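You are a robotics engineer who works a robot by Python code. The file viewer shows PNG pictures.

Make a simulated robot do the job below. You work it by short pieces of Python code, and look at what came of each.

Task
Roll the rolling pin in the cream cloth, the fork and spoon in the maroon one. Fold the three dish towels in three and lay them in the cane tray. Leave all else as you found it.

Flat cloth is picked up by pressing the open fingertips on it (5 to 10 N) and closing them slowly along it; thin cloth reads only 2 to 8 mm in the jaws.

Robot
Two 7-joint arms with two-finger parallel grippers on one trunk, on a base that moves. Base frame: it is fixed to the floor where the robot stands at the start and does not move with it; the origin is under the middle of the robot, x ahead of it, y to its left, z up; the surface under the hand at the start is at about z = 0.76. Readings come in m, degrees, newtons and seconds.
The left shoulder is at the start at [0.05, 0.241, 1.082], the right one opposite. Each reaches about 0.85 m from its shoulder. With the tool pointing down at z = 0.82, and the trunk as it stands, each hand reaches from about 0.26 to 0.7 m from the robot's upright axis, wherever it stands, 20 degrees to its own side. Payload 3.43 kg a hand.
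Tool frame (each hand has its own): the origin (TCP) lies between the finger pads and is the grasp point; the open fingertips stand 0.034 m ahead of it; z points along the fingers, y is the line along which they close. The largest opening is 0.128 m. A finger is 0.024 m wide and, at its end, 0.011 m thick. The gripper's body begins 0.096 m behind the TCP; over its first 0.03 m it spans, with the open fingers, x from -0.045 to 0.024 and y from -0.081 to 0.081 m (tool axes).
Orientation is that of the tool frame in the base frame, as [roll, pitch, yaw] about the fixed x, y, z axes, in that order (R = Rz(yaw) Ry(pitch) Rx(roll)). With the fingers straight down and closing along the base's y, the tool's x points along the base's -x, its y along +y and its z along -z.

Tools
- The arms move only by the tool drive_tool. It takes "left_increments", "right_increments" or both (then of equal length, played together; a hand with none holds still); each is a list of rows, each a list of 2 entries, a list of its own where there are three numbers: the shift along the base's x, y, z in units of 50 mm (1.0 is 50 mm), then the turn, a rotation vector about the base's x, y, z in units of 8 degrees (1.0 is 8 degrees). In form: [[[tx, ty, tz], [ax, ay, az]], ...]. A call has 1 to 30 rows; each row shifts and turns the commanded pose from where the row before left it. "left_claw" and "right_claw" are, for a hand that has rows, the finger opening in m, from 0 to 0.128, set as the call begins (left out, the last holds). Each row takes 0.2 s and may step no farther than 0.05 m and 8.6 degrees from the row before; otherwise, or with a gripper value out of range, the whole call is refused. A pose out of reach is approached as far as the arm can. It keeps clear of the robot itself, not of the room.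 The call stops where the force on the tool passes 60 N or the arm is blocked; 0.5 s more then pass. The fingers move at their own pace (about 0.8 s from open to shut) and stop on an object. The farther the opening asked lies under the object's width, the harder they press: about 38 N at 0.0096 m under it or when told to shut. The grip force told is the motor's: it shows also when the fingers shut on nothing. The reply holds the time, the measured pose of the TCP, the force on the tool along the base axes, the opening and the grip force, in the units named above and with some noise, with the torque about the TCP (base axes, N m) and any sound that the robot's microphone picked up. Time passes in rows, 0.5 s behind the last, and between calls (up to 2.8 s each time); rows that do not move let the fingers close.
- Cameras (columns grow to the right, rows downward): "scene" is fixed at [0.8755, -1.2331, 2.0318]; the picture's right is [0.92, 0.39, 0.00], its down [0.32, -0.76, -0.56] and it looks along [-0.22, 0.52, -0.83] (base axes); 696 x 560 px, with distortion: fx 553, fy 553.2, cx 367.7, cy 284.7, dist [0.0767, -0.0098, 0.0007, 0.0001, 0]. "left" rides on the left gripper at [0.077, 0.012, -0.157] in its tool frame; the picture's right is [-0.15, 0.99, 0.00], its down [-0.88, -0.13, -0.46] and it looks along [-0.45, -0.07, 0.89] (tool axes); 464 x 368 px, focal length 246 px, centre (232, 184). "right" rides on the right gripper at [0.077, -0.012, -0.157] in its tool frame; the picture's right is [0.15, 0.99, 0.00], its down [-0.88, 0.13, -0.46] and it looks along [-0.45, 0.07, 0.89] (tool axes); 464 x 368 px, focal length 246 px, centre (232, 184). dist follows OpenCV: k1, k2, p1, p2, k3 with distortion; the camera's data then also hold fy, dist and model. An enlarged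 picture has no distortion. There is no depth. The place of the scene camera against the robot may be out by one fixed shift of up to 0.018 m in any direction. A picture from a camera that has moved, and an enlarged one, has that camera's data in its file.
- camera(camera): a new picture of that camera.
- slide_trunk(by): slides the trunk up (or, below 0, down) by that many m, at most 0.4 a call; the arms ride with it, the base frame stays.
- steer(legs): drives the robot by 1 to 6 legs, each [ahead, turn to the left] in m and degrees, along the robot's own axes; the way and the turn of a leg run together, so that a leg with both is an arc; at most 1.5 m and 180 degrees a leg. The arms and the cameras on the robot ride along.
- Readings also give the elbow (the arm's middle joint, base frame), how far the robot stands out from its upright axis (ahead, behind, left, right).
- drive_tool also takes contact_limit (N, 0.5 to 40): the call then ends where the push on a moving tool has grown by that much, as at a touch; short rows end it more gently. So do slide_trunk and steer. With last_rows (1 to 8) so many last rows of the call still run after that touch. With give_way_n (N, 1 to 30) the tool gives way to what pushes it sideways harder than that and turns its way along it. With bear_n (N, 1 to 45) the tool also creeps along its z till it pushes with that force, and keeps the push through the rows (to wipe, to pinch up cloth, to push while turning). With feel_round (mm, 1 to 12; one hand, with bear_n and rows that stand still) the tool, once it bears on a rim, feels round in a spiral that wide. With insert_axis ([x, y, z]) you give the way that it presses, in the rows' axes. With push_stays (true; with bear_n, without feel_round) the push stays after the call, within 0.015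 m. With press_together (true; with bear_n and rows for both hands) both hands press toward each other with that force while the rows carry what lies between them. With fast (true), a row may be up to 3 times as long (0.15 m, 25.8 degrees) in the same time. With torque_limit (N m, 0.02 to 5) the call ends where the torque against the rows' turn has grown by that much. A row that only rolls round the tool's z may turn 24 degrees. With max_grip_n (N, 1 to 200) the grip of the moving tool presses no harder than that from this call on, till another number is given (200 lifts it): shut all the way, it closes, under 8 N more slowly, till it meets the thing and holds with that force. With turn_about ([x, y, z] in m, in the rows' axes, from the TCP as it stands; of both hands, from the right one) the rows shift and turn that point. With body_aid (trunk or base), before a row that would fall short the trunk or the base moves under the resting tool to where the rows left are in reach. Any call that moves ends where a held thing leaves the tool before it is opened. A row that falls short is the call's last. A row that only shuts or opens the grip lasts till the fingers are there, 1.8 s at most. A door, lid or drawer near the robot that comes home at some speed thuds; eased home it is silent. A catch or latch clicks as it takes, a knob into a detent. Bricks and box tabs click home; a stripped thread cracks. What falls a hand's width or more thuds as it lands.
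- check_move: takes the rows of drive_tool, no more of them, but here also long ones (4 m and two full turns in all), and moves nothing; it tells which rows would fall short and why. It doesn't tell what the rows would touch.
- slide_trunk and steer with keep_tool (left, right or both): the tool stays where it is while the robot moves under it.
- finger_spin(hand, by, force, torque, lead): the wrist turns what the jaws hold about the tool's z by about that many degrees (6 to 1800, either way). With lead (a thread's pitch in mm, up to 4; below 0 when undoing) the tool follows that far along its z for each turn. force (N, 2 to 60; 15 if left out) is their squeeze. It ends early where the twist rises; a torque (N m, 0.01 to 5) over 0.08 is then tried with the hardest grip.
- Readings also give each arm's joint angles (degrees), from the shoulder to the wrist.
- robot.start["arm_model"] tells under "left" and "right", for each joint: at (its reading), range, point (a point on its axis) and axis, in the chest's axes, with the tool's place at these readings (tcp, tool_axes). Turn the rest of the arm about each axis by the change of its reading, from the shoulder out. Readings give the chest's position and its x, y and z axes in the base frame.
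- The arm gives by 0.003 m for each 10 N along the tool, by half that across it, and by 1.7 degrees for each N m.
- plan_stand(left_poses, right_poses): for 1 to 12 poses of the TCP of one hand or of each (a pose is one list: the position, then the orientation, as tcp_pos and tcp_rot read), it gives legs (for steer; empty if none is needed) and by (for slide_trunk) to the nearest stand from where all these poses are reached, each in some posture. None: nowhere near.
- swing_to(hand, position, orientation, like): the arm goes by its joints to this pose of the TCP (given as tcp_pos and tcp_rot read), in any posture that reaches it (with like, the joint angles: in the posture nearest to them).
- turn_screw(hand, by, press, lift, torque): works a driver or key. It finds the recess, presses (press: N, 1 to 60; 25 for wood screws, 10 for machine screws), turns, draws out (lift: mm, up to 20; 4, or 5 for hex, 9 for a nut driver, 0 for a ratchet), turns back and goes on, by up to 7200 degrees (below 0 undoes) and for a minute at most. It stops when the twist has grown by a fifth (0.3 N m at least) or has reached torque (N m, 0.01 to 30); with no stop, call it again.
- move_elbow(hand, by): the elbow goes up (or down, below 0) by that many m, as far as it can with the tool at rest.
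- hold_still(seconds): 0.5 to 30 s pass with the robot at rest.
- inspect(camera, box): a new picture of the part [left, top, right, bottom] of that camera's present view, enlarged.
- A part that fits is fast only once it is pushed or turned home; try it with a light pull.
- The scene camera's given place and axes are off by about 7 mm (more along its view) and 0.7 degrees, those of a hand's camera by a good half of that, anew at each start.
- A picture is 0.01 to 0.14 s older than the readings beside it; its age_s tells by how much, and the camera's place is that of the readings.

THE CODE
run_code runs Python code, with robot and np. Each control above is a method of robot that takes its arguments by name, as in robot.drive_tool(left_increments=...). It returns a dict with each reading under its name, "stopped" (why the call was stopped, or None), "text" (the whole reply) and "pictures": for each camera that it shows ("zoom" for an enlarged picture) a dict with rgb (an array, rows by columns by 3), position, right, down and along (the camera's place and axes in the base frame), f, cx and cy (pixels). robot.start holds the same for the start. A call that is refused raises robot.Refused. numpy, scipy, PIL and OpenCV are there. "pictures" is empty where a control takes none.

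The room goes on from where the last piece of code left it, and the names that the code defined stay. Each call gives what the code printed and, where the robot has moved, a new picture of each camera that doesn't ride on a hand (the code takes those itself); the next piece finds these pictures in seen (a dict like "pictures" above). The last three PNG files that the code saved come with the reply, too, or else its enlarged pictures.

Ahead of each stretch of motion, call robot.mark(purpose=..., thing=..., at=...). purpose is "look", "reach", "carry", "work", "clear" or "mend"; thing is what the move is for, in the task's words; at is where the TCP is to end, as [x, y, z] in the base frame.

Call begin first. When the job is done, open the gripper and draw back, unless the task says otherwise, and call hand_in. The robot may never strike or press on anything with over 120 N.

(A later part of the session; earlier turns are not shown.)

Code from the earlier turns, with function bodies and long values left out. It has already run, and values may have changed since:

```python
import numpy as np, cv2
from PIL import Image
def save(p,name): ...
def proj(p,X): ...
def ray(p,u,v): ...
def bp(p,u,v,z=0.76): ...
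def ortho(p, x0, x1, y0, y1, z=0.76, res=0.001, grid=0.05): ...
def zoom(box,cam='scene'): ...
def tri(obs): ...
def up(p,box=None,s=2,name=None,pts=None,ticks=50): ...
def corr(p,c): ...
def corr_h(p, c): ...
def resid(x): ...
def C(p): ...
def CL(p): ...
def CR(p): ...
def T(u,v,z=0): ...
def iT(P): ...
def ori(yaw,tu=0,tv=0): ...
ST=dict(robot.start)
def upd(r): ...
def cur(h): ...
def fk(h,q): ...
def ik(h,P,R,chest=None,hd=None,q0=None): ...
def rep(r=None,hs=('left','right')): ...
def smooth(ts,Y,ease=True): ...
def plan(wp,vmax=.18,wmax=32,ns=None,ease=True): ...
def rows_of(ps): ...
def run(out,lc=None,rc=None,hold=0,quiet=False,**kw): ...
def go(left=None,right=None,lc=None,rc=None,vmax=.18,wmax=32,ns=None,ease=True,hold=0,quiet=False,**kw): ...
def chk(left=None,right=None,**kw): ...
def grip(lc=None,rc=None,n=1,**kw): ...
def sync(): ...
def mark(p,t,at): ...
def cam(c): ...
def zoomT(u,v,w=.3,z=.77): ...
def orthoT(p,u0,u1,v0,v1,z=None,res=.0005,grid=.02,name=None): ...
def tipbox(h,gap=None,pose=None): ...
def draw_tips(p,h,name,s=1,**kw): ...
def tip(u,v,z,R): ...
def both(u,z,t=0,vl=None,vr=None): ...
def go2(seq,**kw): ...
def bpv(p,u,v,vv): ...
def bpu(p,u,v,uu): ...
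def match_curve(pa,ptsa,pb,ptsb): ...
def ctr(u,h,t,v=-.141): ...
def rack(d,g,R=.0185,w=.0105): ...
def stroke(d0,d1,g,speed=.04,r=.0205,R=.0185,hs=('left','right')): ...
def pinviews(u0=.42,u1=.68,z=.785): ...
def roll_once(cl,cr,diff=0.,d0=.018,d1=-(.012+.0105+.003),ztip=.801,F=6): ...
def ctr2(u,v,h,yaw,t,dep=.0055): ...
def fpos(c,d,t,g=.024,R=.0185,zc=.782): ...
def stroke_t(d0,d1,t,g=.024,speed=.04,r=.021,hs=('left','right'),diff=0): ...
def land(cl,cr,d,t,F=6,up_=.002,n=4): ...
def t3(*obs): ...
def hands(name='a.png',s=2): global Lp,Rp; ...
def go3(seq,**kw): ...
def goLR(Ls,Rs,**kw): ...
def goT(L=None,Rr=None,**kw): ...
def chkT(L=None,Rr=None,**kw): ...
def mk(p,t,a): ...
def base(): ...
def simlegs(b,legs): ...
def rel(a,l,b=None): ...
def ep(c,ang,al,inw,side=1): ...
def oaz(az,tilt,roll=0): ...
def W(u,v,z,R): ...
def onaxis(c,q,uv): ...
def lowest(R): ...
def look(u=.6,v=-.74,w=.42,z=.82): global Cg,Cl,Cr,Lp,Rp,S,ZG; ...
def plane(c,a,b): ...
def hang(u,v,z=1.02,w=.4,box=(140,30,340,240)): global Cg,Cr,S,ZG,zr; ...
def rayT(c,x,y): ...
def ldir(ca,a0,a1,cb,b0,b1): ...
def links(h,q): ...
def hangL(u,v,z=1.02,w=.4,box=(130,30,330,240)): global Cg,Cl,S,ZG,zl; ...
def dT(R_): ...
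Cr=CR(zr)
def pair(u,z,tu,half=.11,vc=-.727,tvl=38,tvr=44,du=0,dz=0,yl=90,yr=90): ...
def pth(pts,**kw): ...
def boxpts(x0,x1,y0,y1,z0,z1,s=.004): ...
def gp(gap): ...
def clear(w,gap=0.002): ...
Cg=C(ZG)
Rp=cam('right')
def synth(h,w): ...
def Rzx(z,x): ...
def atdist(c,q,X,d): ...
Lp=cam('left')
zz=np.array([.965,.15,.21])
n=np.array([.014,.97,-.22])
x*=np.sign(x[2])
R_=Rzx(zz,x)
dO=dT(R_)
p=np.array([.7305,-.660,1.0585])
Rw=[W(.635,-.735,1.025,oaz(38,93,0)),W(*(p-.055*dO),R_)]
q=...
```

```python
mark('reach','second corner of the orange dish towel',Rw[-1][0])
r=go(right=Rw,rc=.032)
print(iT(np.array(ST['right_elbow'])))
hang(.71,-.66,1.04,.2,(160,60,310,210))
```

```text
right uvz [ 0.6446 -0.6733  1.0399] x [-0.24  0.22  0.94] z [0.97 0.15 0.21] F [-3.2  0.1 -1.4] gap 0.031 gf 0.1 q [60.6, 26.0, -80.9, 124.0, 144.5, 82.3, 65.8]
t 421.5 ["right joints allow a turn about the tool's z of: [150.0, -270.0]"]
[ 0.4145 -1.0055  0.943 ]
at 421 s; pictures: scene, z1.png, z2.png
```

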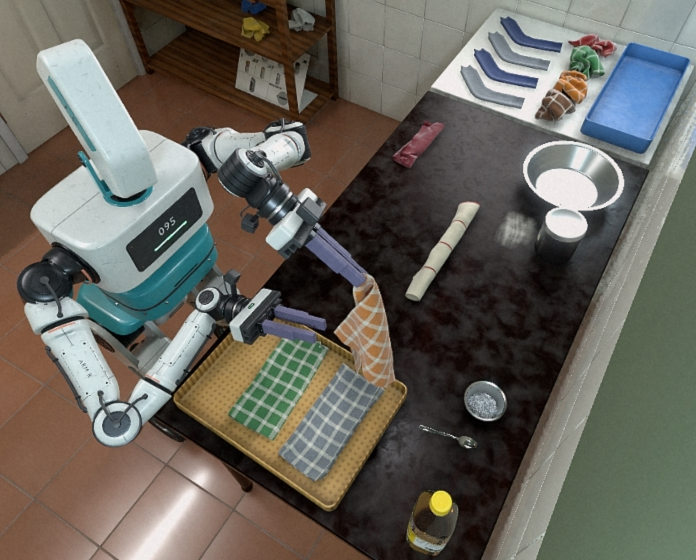

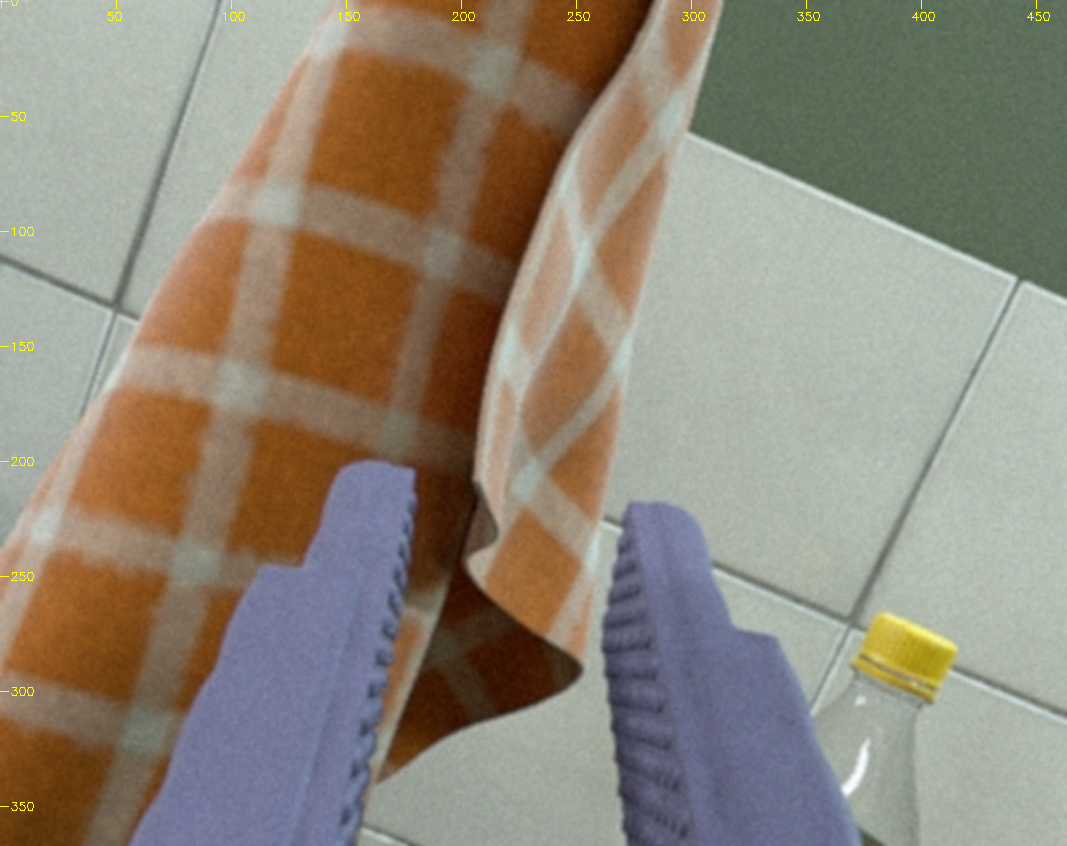

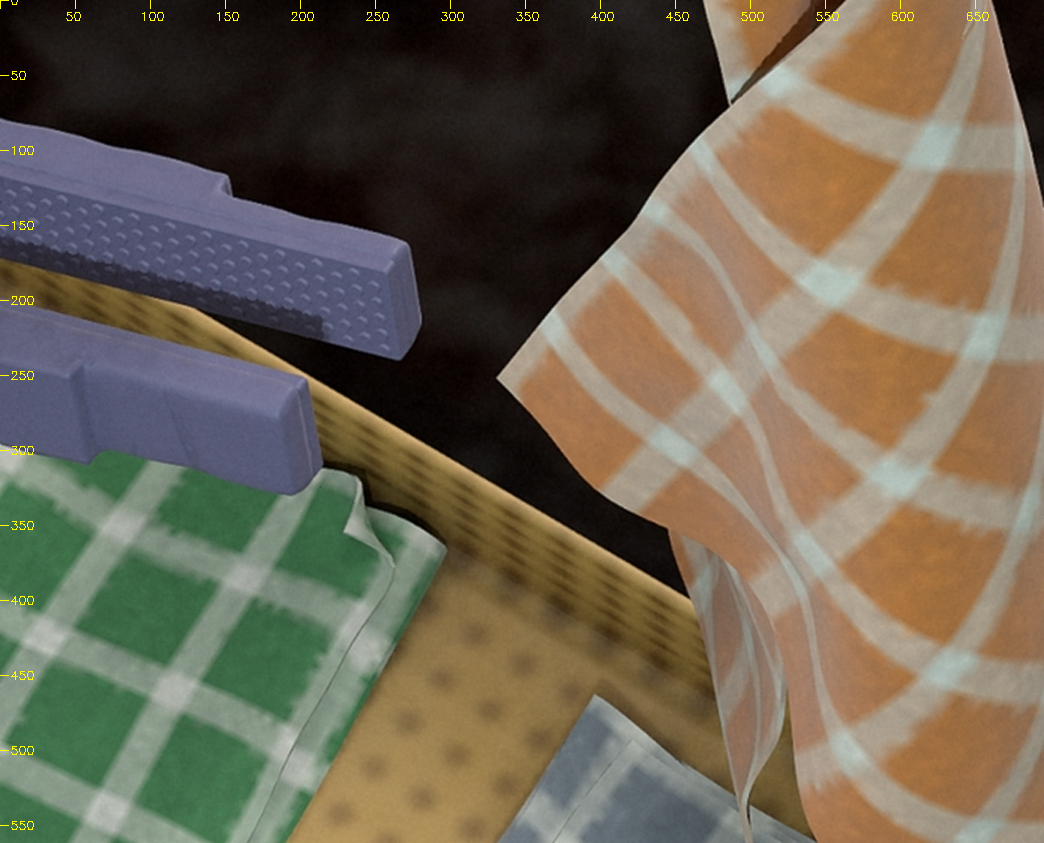

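```python
B,res=t3((Cr,207,209),(Cg,331,252)); print(B,res)
assert res<.003 and np.linalg.norm(B-[.7058,-.6625,1.0505])<.008
p=B+np.array([.0245,.001,.008]); Rw=[W(*p,R_)]
mark('reach','second corner of the orange dish towel',Rw[-1][0])
r=go(right=Rw,vmax=.08,quiet=True)
r=grip(None,0,4)
hang(.71,-.66,1.04,.2,(160,60,310,210))
```

```text
[ 0.7041 -0.659   1.0525] 0.0001
right uvz [ 0.6955 -0.6628  1.0543] x [-0.24  0.22  0.95] z [0.97 0.15 0.21] F [-2.1  1.  -1. ] gap 0.0018 gf 37.9 q [63.2, 23.2, -77.0, 114.3, 148.5, 74.8, 66.6]
t 424.0 ["right joints allow a turn about the tool's z of: [160.0, -270.0]"]
at 424 s; pictures: scene, z1.png, z2.png
```

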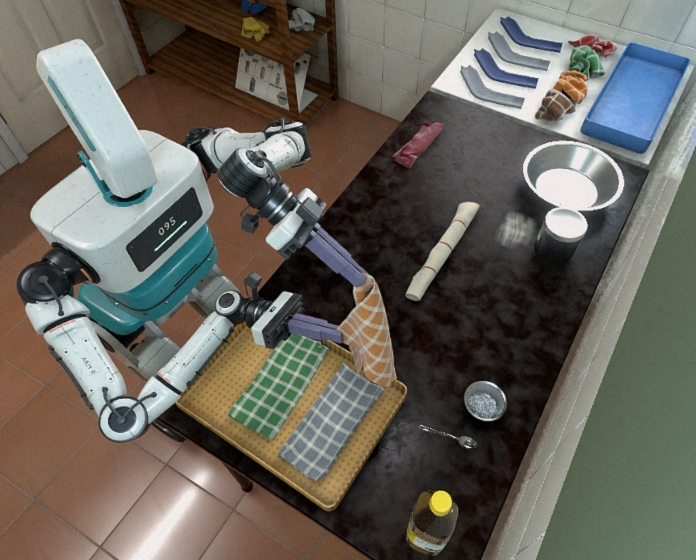

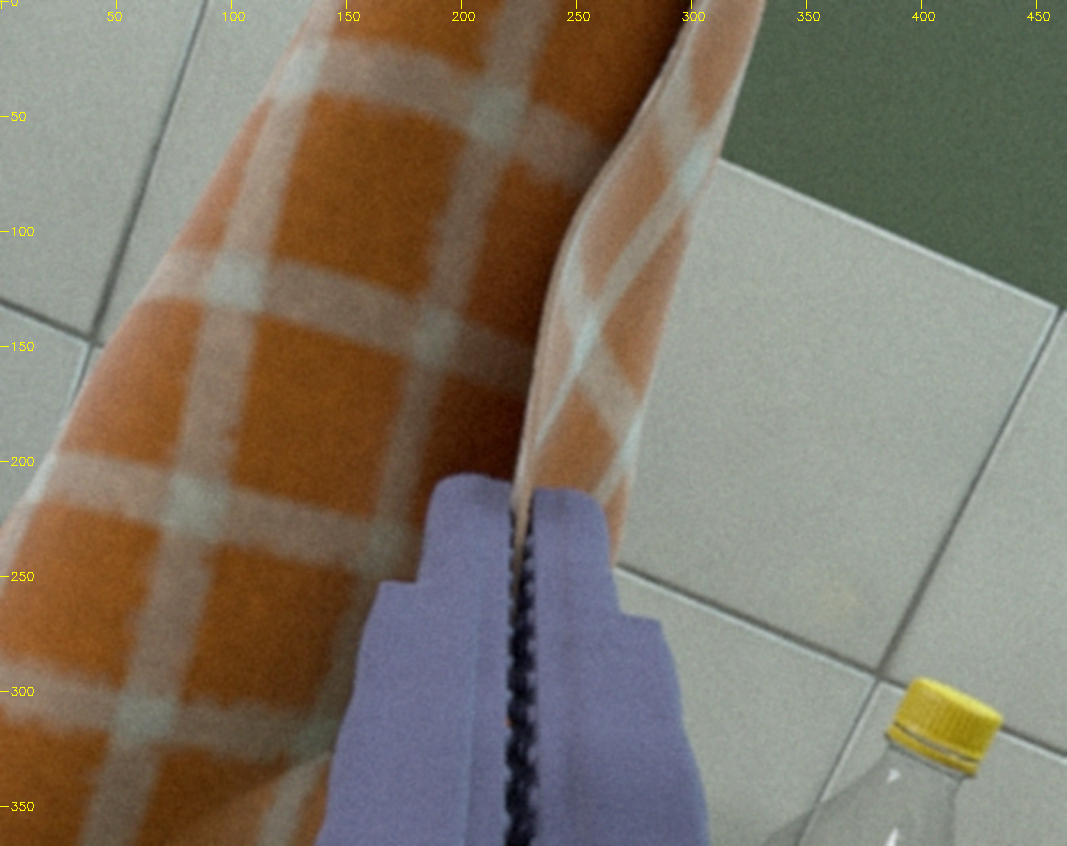

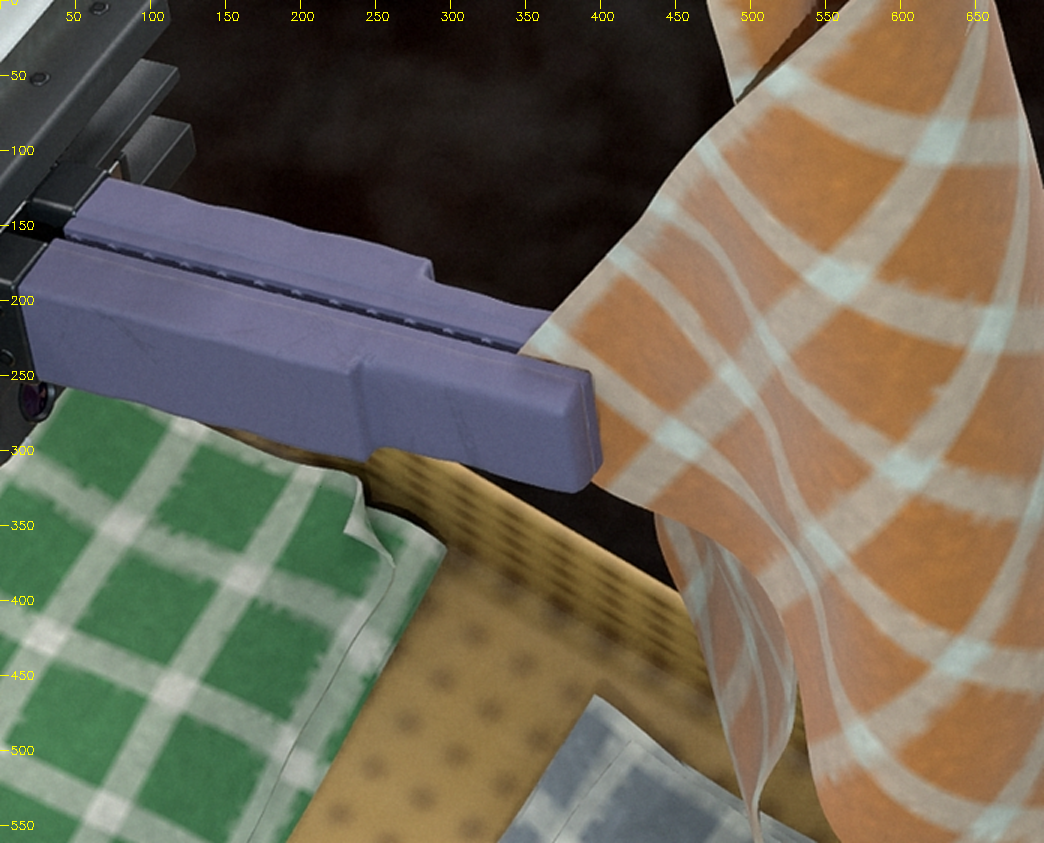

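```python
KO=dict(half=.110,tvl=43,tvr=37)
l,r_=pair(.46,1.155,0,**KO)
Lw=[W(.68,-.615,1.23,oaz(-45,50,188)),W(.57,-.615,1.185,oaz(-78,45,182)),l]
Rw=[W(.67,-.75,1.14,oaz(45,74,0)),W(.57,-.822,1.165,oaz(78,48,3)),r_]
chk(left=Lw,right=Rw,vmax=.14,wmax=34)
for u,z,tu in [(.46,1.155,0),(.38,1.10,0),(.38,1.10,-10),(.53,.98,-10),(.40,.87,-10),(.37,.86,-15),(.37,.86,-25),(.48,.79,-33)]:
    l,r_=pair(u,z,tu,**KO); print(u,z,tu,ik('left',*l,q0=[90,50,-60,80,110,-80,-60]),ik('right',*r_,q0=[90,50,-60,80,110,-80,110]))
```

```text
19 rows: right hand would fall short: row 3, 4, 5, 6, 7, 8, 9, 10, 11, 12, 13, 14, 15, 16, 17, 18, 19 (row 3: joint 5 at its end (1 is at the shoulder); short by 0.009 m and 3.0 degrees; another posture of the arm reaches the last pose; with body_aid the robot looks for a place from which the rows are in reach)
0.46 1.155 0 (array([109.,  43., -60., 106., 130., -83., -11.]), np.float64(0.0), np.float64(0.0)) (array([ 110.,   60.,  -58.,   98.,  136., -104.,  153.]), np.float64(0.0), np.float64(0.0))
0.38 1.1 0 (array([107.,  52., -58., 128., 131., -73.,  -1.]), np.float64(0.0), np.float64(0.0)) (array([104.,  75., -53., 120., 143., -96., 156.]), np.float64(0.0), np.float64(0.0))
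0.38 1.1 -10 (array([104.,  50., -60., 122., 137., -76.,  -5.]), np.float64(0.0), np.float64(0.0)) (array([ 103.,   71.,  -57.,  114.,  147., -100.,  157.]), np.float64(0.0), np.float64(0.0))
0.53 0.98 -10 (array([ 85.,  43., -67., 102., 121., -77., -30.]), np.float64(0.0), np.float64(0.0)) (array([ 87.,  59., -66.,  96., 126., -95., 134.]), np.float64(0.0), np.float64(0.0))
0.4 0.87 -10 (array([ 71.,  58., -73., 134., 106., -59., -21.]), np.float64(0.0), np.float64(0.0)) (array([ 74.,  84., -74., 128., 124., -74., 129.]), np.float64(0.0), np.float64(0.0))
0.37 0.86 -15 (array([ 69.,  58., -75., 135., 108., -58., -21.]), np.float64(0.0), np.float64(0.0)) (array([ 73.,  85., -75., 130., 125., -75., 129.]), np.float64(0.0), np.float64(0.0))
0.37 0.86 -25 (array([ 69.,  55., -76., 126., 119., -64., -28.]), np.float64(0.0), np.float64(0.0)) (array([ 72.,  78., -76., 122., 129., -83., 130.]), np.float64(0.0), np.float64(0.0))
0.48 0.79 -33 (array([ 63.,  38., -75.,  88., 123., -79., -48.]), np.float64(0.0), np.float64(0.0)) (array([ 66.,  53., -76.,  84., 125., -94., 119.]), np.float64(0.0), np.float64(0.0))
at 424 s; pictures: scene
```

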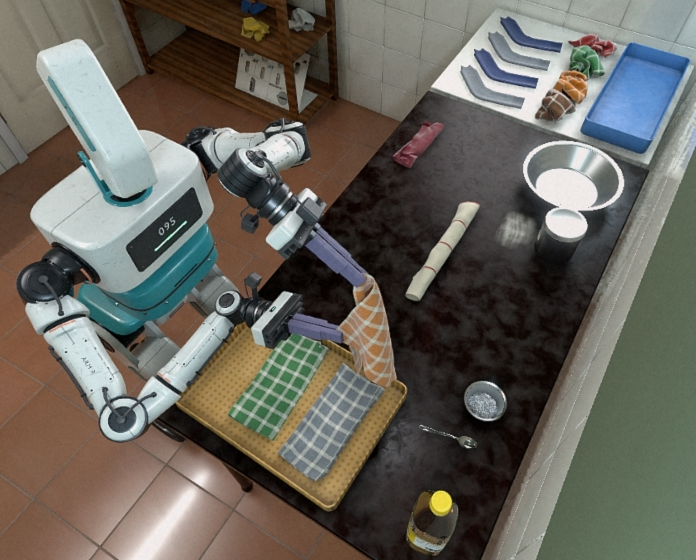

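```python
l,r_=pair(.46,1.155,4,**KO)
Lw=[W(.72,-.62,1.235,oaz(-25,52,193)),W(.65,-.615,1.215,oaz(-55,48,187)),W(.55,-.616,1.18,oaz(-78,45,182)),l]
for t1,t2 in [(100,88),(104,95),(96,80)]:
    Rw=[W(.69,-.725,1.075,oaz(42,t1,-6)),W(.63,-.78,1.11,oaz(76,t2,0)),W(.54,-.825,1.15,oaz(88,58,0)),r_]
    chk(left=Lw,right=Rw,vmax=.15,wmax=36)
```

```text
20 rows: every row is in reach
20 rows: every row is in reach
19 rows: every row is in reach
at 424 s; pictures: scene
```

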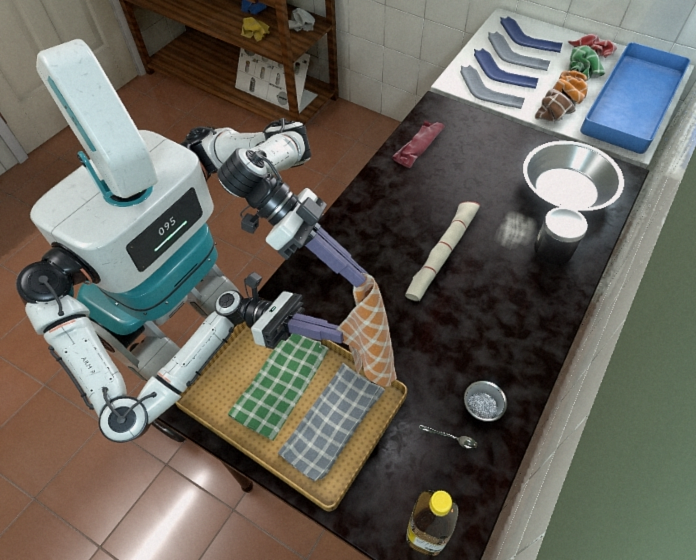

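```python
l,r_=pair(.45,1.15,4,**KO)
Lw=[W(.72,-.62,1.245,oaz(-25,52,193)),W(.65,-.615,1.235,oaz(-55,49,187)),W(.55,-.616,1.19,oaz(-78,45,182)),l]
Rw=[W(.69,-.725,1.085,oaz(42,100,-6)),W(.63,-.78,1.13,oaz(76,88,0)),W(.54,-.825,1.16,oaz(88,58,0)),r_]
out=plan(dict(left=Lw,right=Rw),.15,36); tp=lambda w:w[0]+w[1].apply([0,0,.034])
print(np.round([np.linalg.norm(tp(a)-tp(b)) for a,b in zip(out['left'],out['right'])],3))
t=robot.check_move(**{h+'_increments':rows_of(out[h]) for h in out})['text']; print(t)
assert 'every row' in t
mark('carry','orange dish towel',l[0])
r=go(left=Lw,right=Rw,vmax=.15,wmax=36,hold=3)
```

```text
[0.184 0.185 0.186 0.187 0.189 0.191 0.193 0.194 0.194 0.194 0.194 0.196 0.197 0.199 0.201 0.206 0.21  0.214 0.217 0.219 0.22 ]
every row is in reach
left uvz [ 0.4479 -0.5928  1.174 ] x [ 0.03  0.73 -0.68] z [ 0.06 -0.68 -0.73] F [ 0.4 -0.2 -0.5] gap 0.0018 gf 37.9 q [93.2, 33.7, -35.4, 111.6, 115.4, -96.3, 1.2]
right uvz [ 0.4477 -0.8576  1.1773] x [-0.02  0.8   0.6 ] z [ 0.07  0.6  -0.8 ] F [ 0.6  1.6 -1. ] gap 0.0018 gf 38.1 q [104.4, 61.4, -48.7, 104.0, 133.9, -103.8, 156.2]
t 428.7 ["left joints allow a turn about the tool's z of: [180.0, -210.0]", "right joints allow a turn about the tool's z of: [20.0, -330.0]"]
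at 429 s; pictures: scene
```

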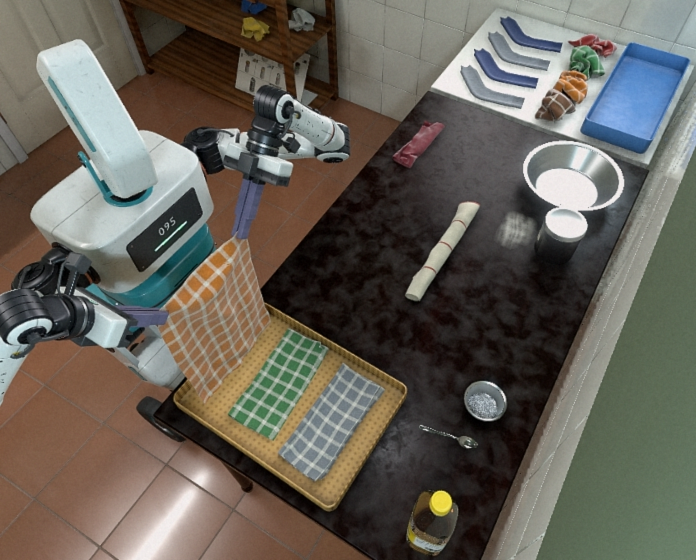

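```python
look(.45,-.73,.5,.95)
Image.fromarray(np.hstack([up(Lp,None,1.6),up(Rp,None,1.6)])).save('a.png')
```

```text
at 431 s; pictures: z2.png, a.png
```

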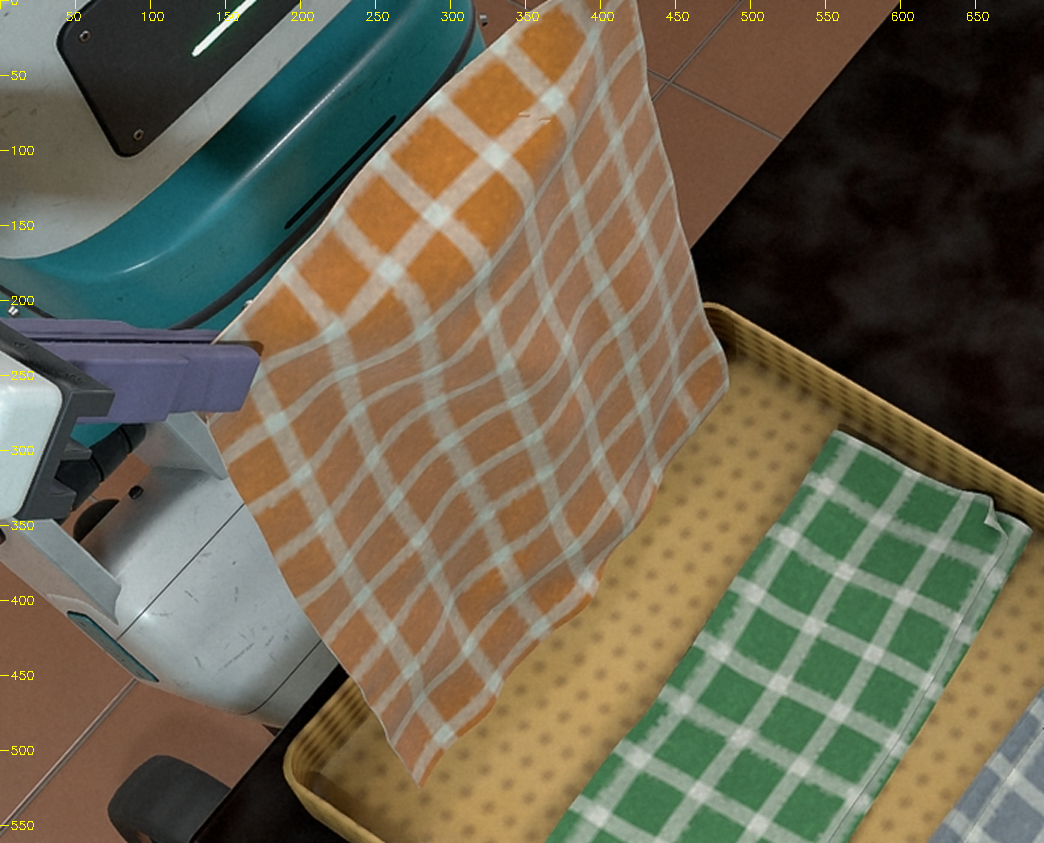

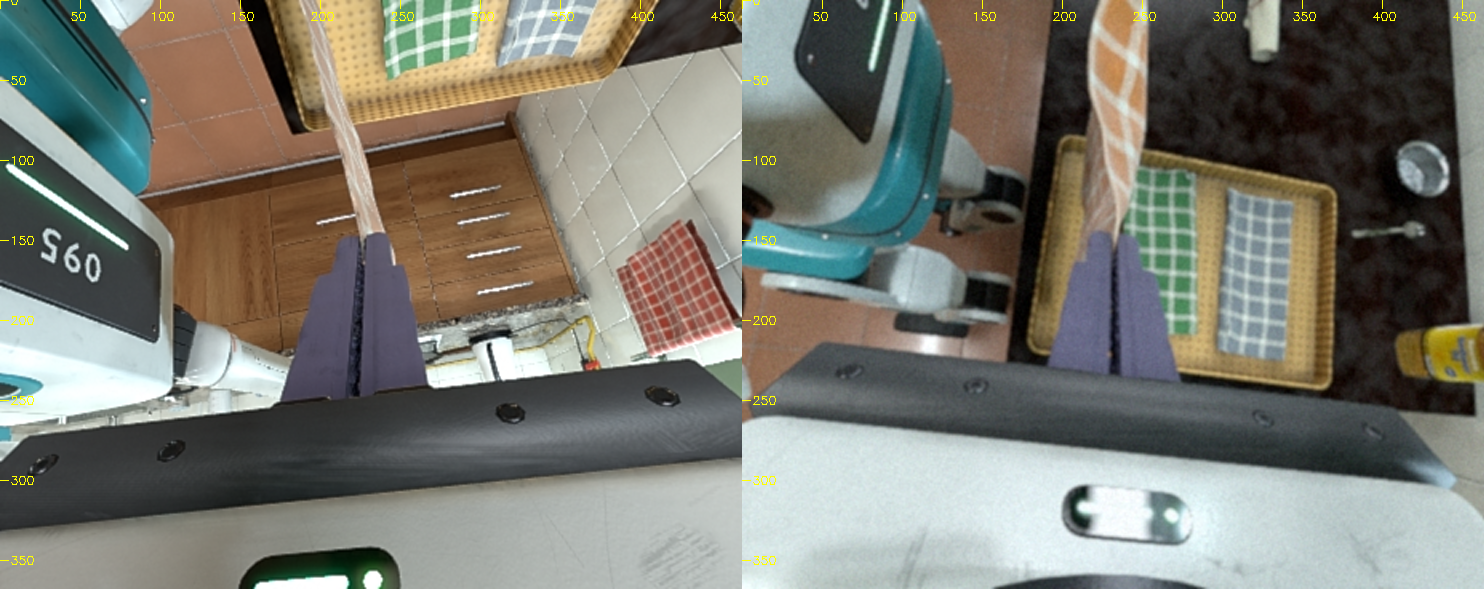

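```python
def onu(c,q,u):
    o_=iT(np.array(c['position'])); d=iT(ray(c,*q)); return (o_+d*(u-o_[0])/d[0]).round(3)
def onz(c,q,z): return iT(bp(c,*q,z)).round(3)
for q in [(278,524),(298,497),(330,465),(360,425),(398,395),(425,345),(440,315),(465,285),(486,258)]: print(q,onu(Cg,q,.45),onz(Cg,q,.82))
print('rim',[onz(Cr,q,.80) for q in [(197,92),(190,150),(180,205)]],[onz(Cr,q,.765) for q in [(209,105),(203,150),(195,190)]])
zr=zoom([170,70,300,230],'right'); Cr=CR(zr); up(zr,None,2.2,'z1.png')
orthoT(Cr,.36,.68,-.90,-.55,.767,.0004,name='o.png');
```

```text
(278, 524) [ 0.45  -0.857  0.788] [ 0.465 -0.864  0.82 ]
(298, 497) [ 0.45  -0.834  0.79 ] [ 0.464 -0.841  0.82 ]
(330, 465) [ 0.45  -0.8    0.783] [ 0.468 -0.809  0.82 ]
(360, 425) [ 0.45  -0.764  0.787] [ 0.466 -0.773  0.82 ]
(398, 395) [ 0.45  -0.724  0.768] [ 0.474 -0.739  0.82 ]
(425, 345) [ 0.45  -0.685  0.788] [ 0.465 -0.696  0.82 ]
(440, 315) [ 0.45  -0.663  0.801] [ 0.459 -0.669  0.82 ]
(465, 285) [ 0.45  -0.631  0.801] [ 0.459 -0.638  0.82 ]
(486, 258) [ 0.45  -0.603  0.803] [ 0.458 -0.61   0.82 ]
rim [array([ 0.398, -0.588,  0.8  ]), array([ 0.4  , -0.731,  0.8  ]), array([ 0.394, -0.858,  0.8  ])] [array([ 0.43 , -0.598,  0.765]), array([ 0.429, -0.716,  0.765]), array([ 0.422, -0.816,  0.765])]
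at 431 s; pictures: z1.png, o.png
```

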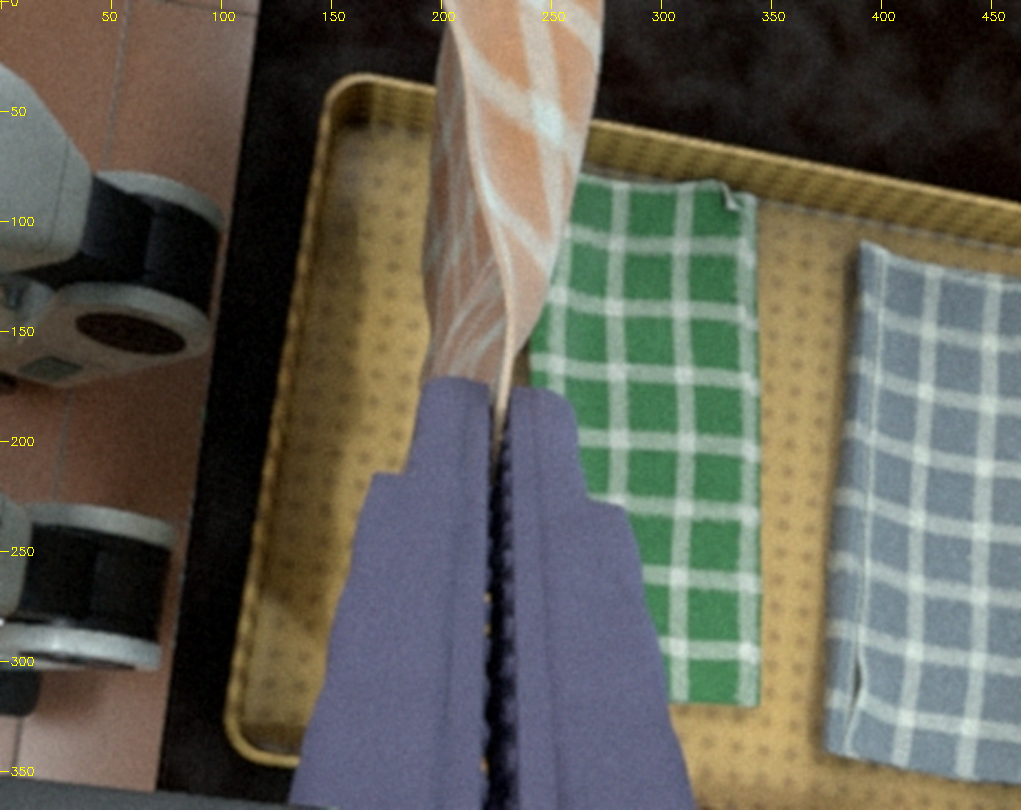

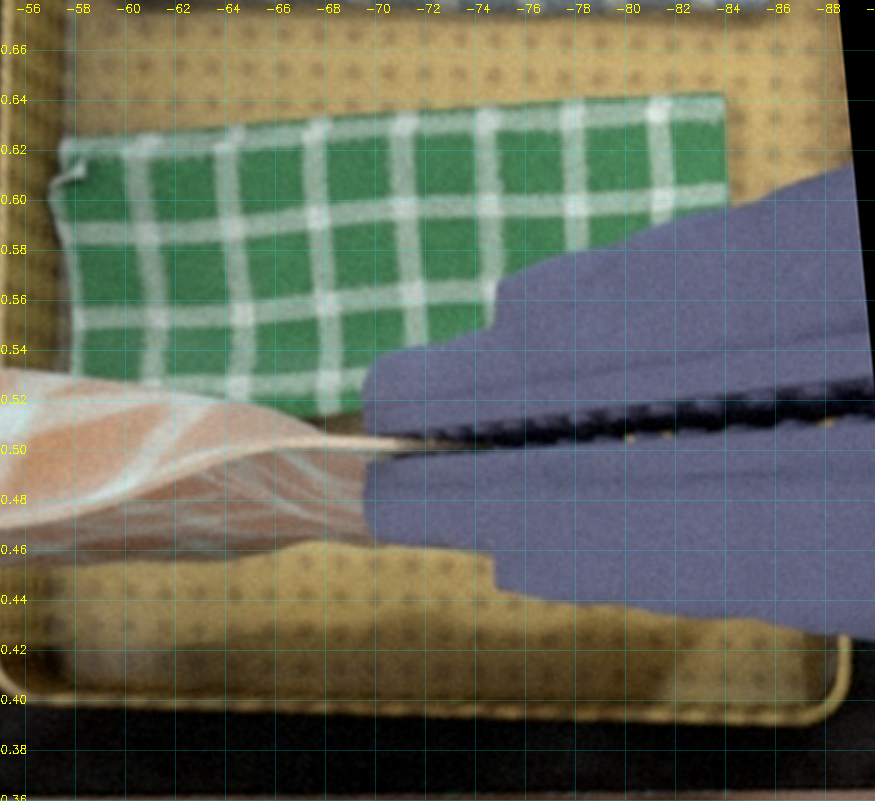

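```python
KO=dict(half=.1125,tvl=43,tvr=38)
Lw,Rw=pth([(.372,1.148,0),(.353,1.125,-2),(.362,1.098,-4),(.41,1.092,-6),(.452,1.068,-8)],**KO)
ns=[6,3,3,3,4]
out=plan(dict(left=Lw,right=Rw),ns=ns); t=robot.check_move(**{h+'_increments':rows_of(out[h]) for h in out})['text']; print(t)
assert 'every row' in t
mark('work','orange dish towel: set its hem in the cane tray',Lw[-1][0])
r=go(left=Lw,right=Rw,ns=ns)
look(.45,-.73,.42,.82)
orthoT(Cg,.36,.68,-.90,-.55,.767,.0004,name='o.png');
```

```text
every row is in reach
left uvz [ 0.4562 -0.5905  1.0921] x [-0.05  0.73 -0.68] z [-0.12 -0.68 -0.72] F [-1.  -0.9 -2. ] gap 0.0018 gf 37.9 q [78.5, 36.5, -37.2, 113.9, 116.5, -93.7, -5.1]
right uvz [ 0.4569 -0.861   1.0947] x [0.04 0.79 0.62] z [-0.13  0.62 -0.78] F [-0.8  1.7  1. ] gap 0.0018 gf 38.0 q [93.1, 66.0, -55.0, 106.5, 136.1, -99.8, 147.8]
t 435.4 ["left joints allow a turn about the tool's z of: [170.0, -190.0]", "right joints allow a turn about the tool's z of: [30.0, -330.0]"]
at 436 s; pictures: scene, z2.png, a.png, o.png
```

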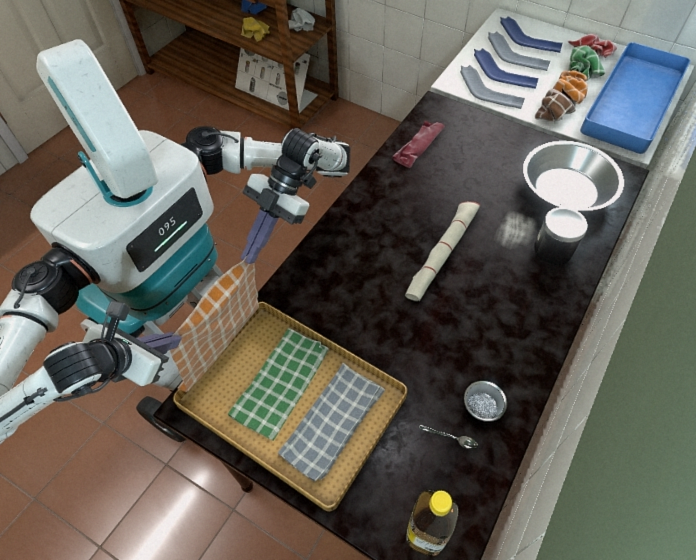

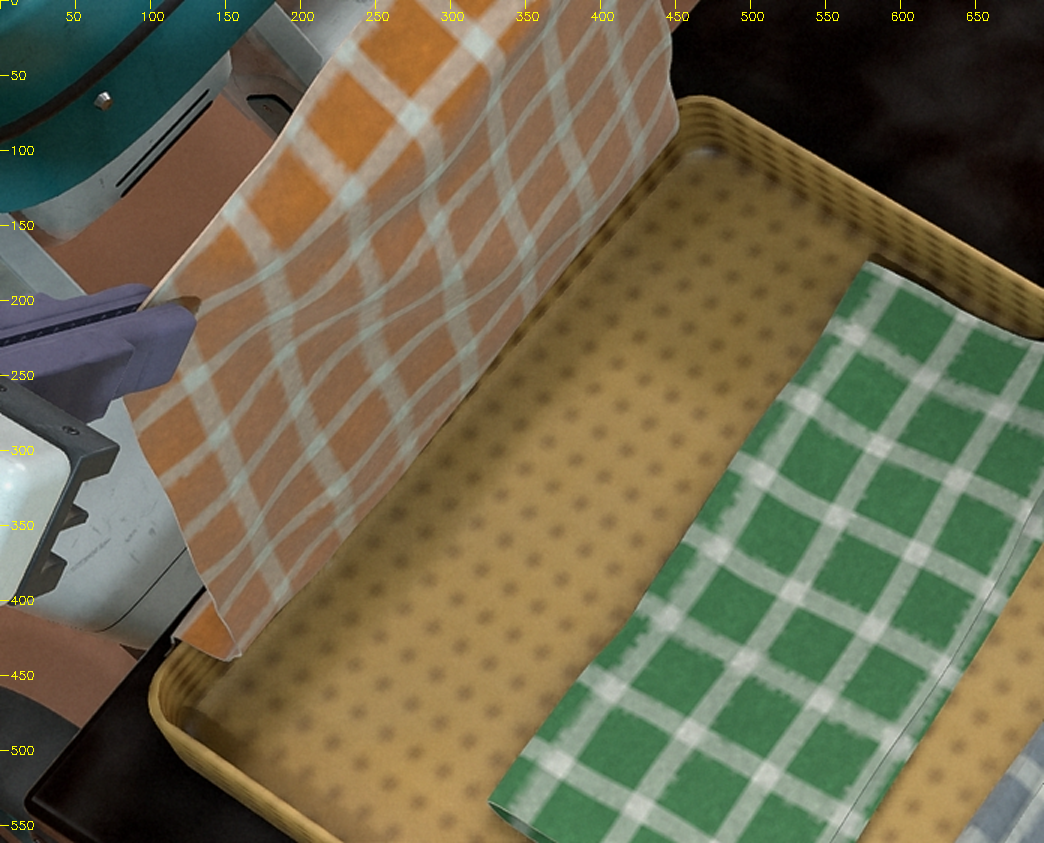

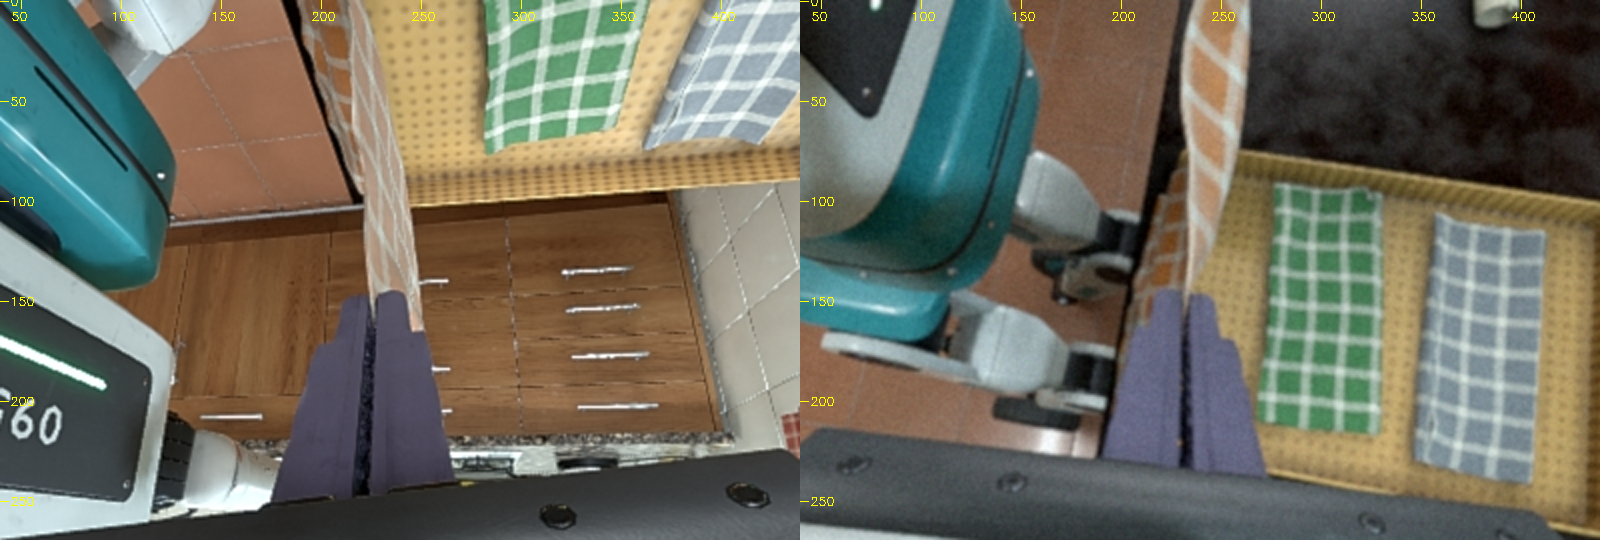

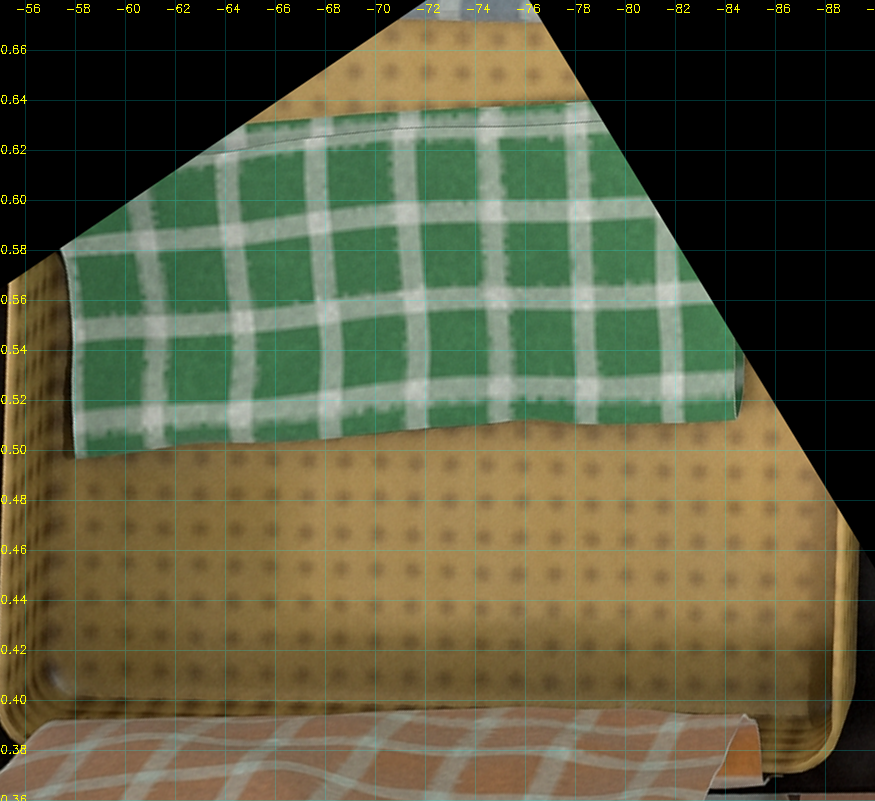

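```python
Lw,Rw=pth([(.440,1.122,-4)],**KO)
chk(left=Lw,right=Rw,ns=[5])
mark('work','orange dish towel: set its hem in the cane tray',Lw[-1][0])
r=go(left=Lw,right=Rw,ns=[5])
look(.45,-.73,.42,.82)
```

```text
5 rows: every row is in reach
left uvz [ 0.4425 -0.5905  1.1469] x [-0.02  0.73 -0.68] z [-0.07 -0.68 -0.73] F [ 1.7 -0.6 -1.7] gap 0.0018 gf 38.4 q [87.5, 34.2, -35.3, 111.6, 119.0, -96.2, 0.1]
right uvz [ 0.4426 -0.8614  1.1492] x [0.02 0.78 0.62] z [-0.07  0.62 -0.78] F [ 2.4  0.  -1.6] gap 0.0018 gf 37.6 q [100.3, 63.6, -51.7, 104.1, 138.3, -103.4, 154.1]
t 437.0 ["left joints allow a turn about the tool's z of: [180.0, -210.0]", "right joints allow a turn about the tool's z of: [20.0, -330.0]"]
at 437 s; pictures: scene, z2.png, a.png
```

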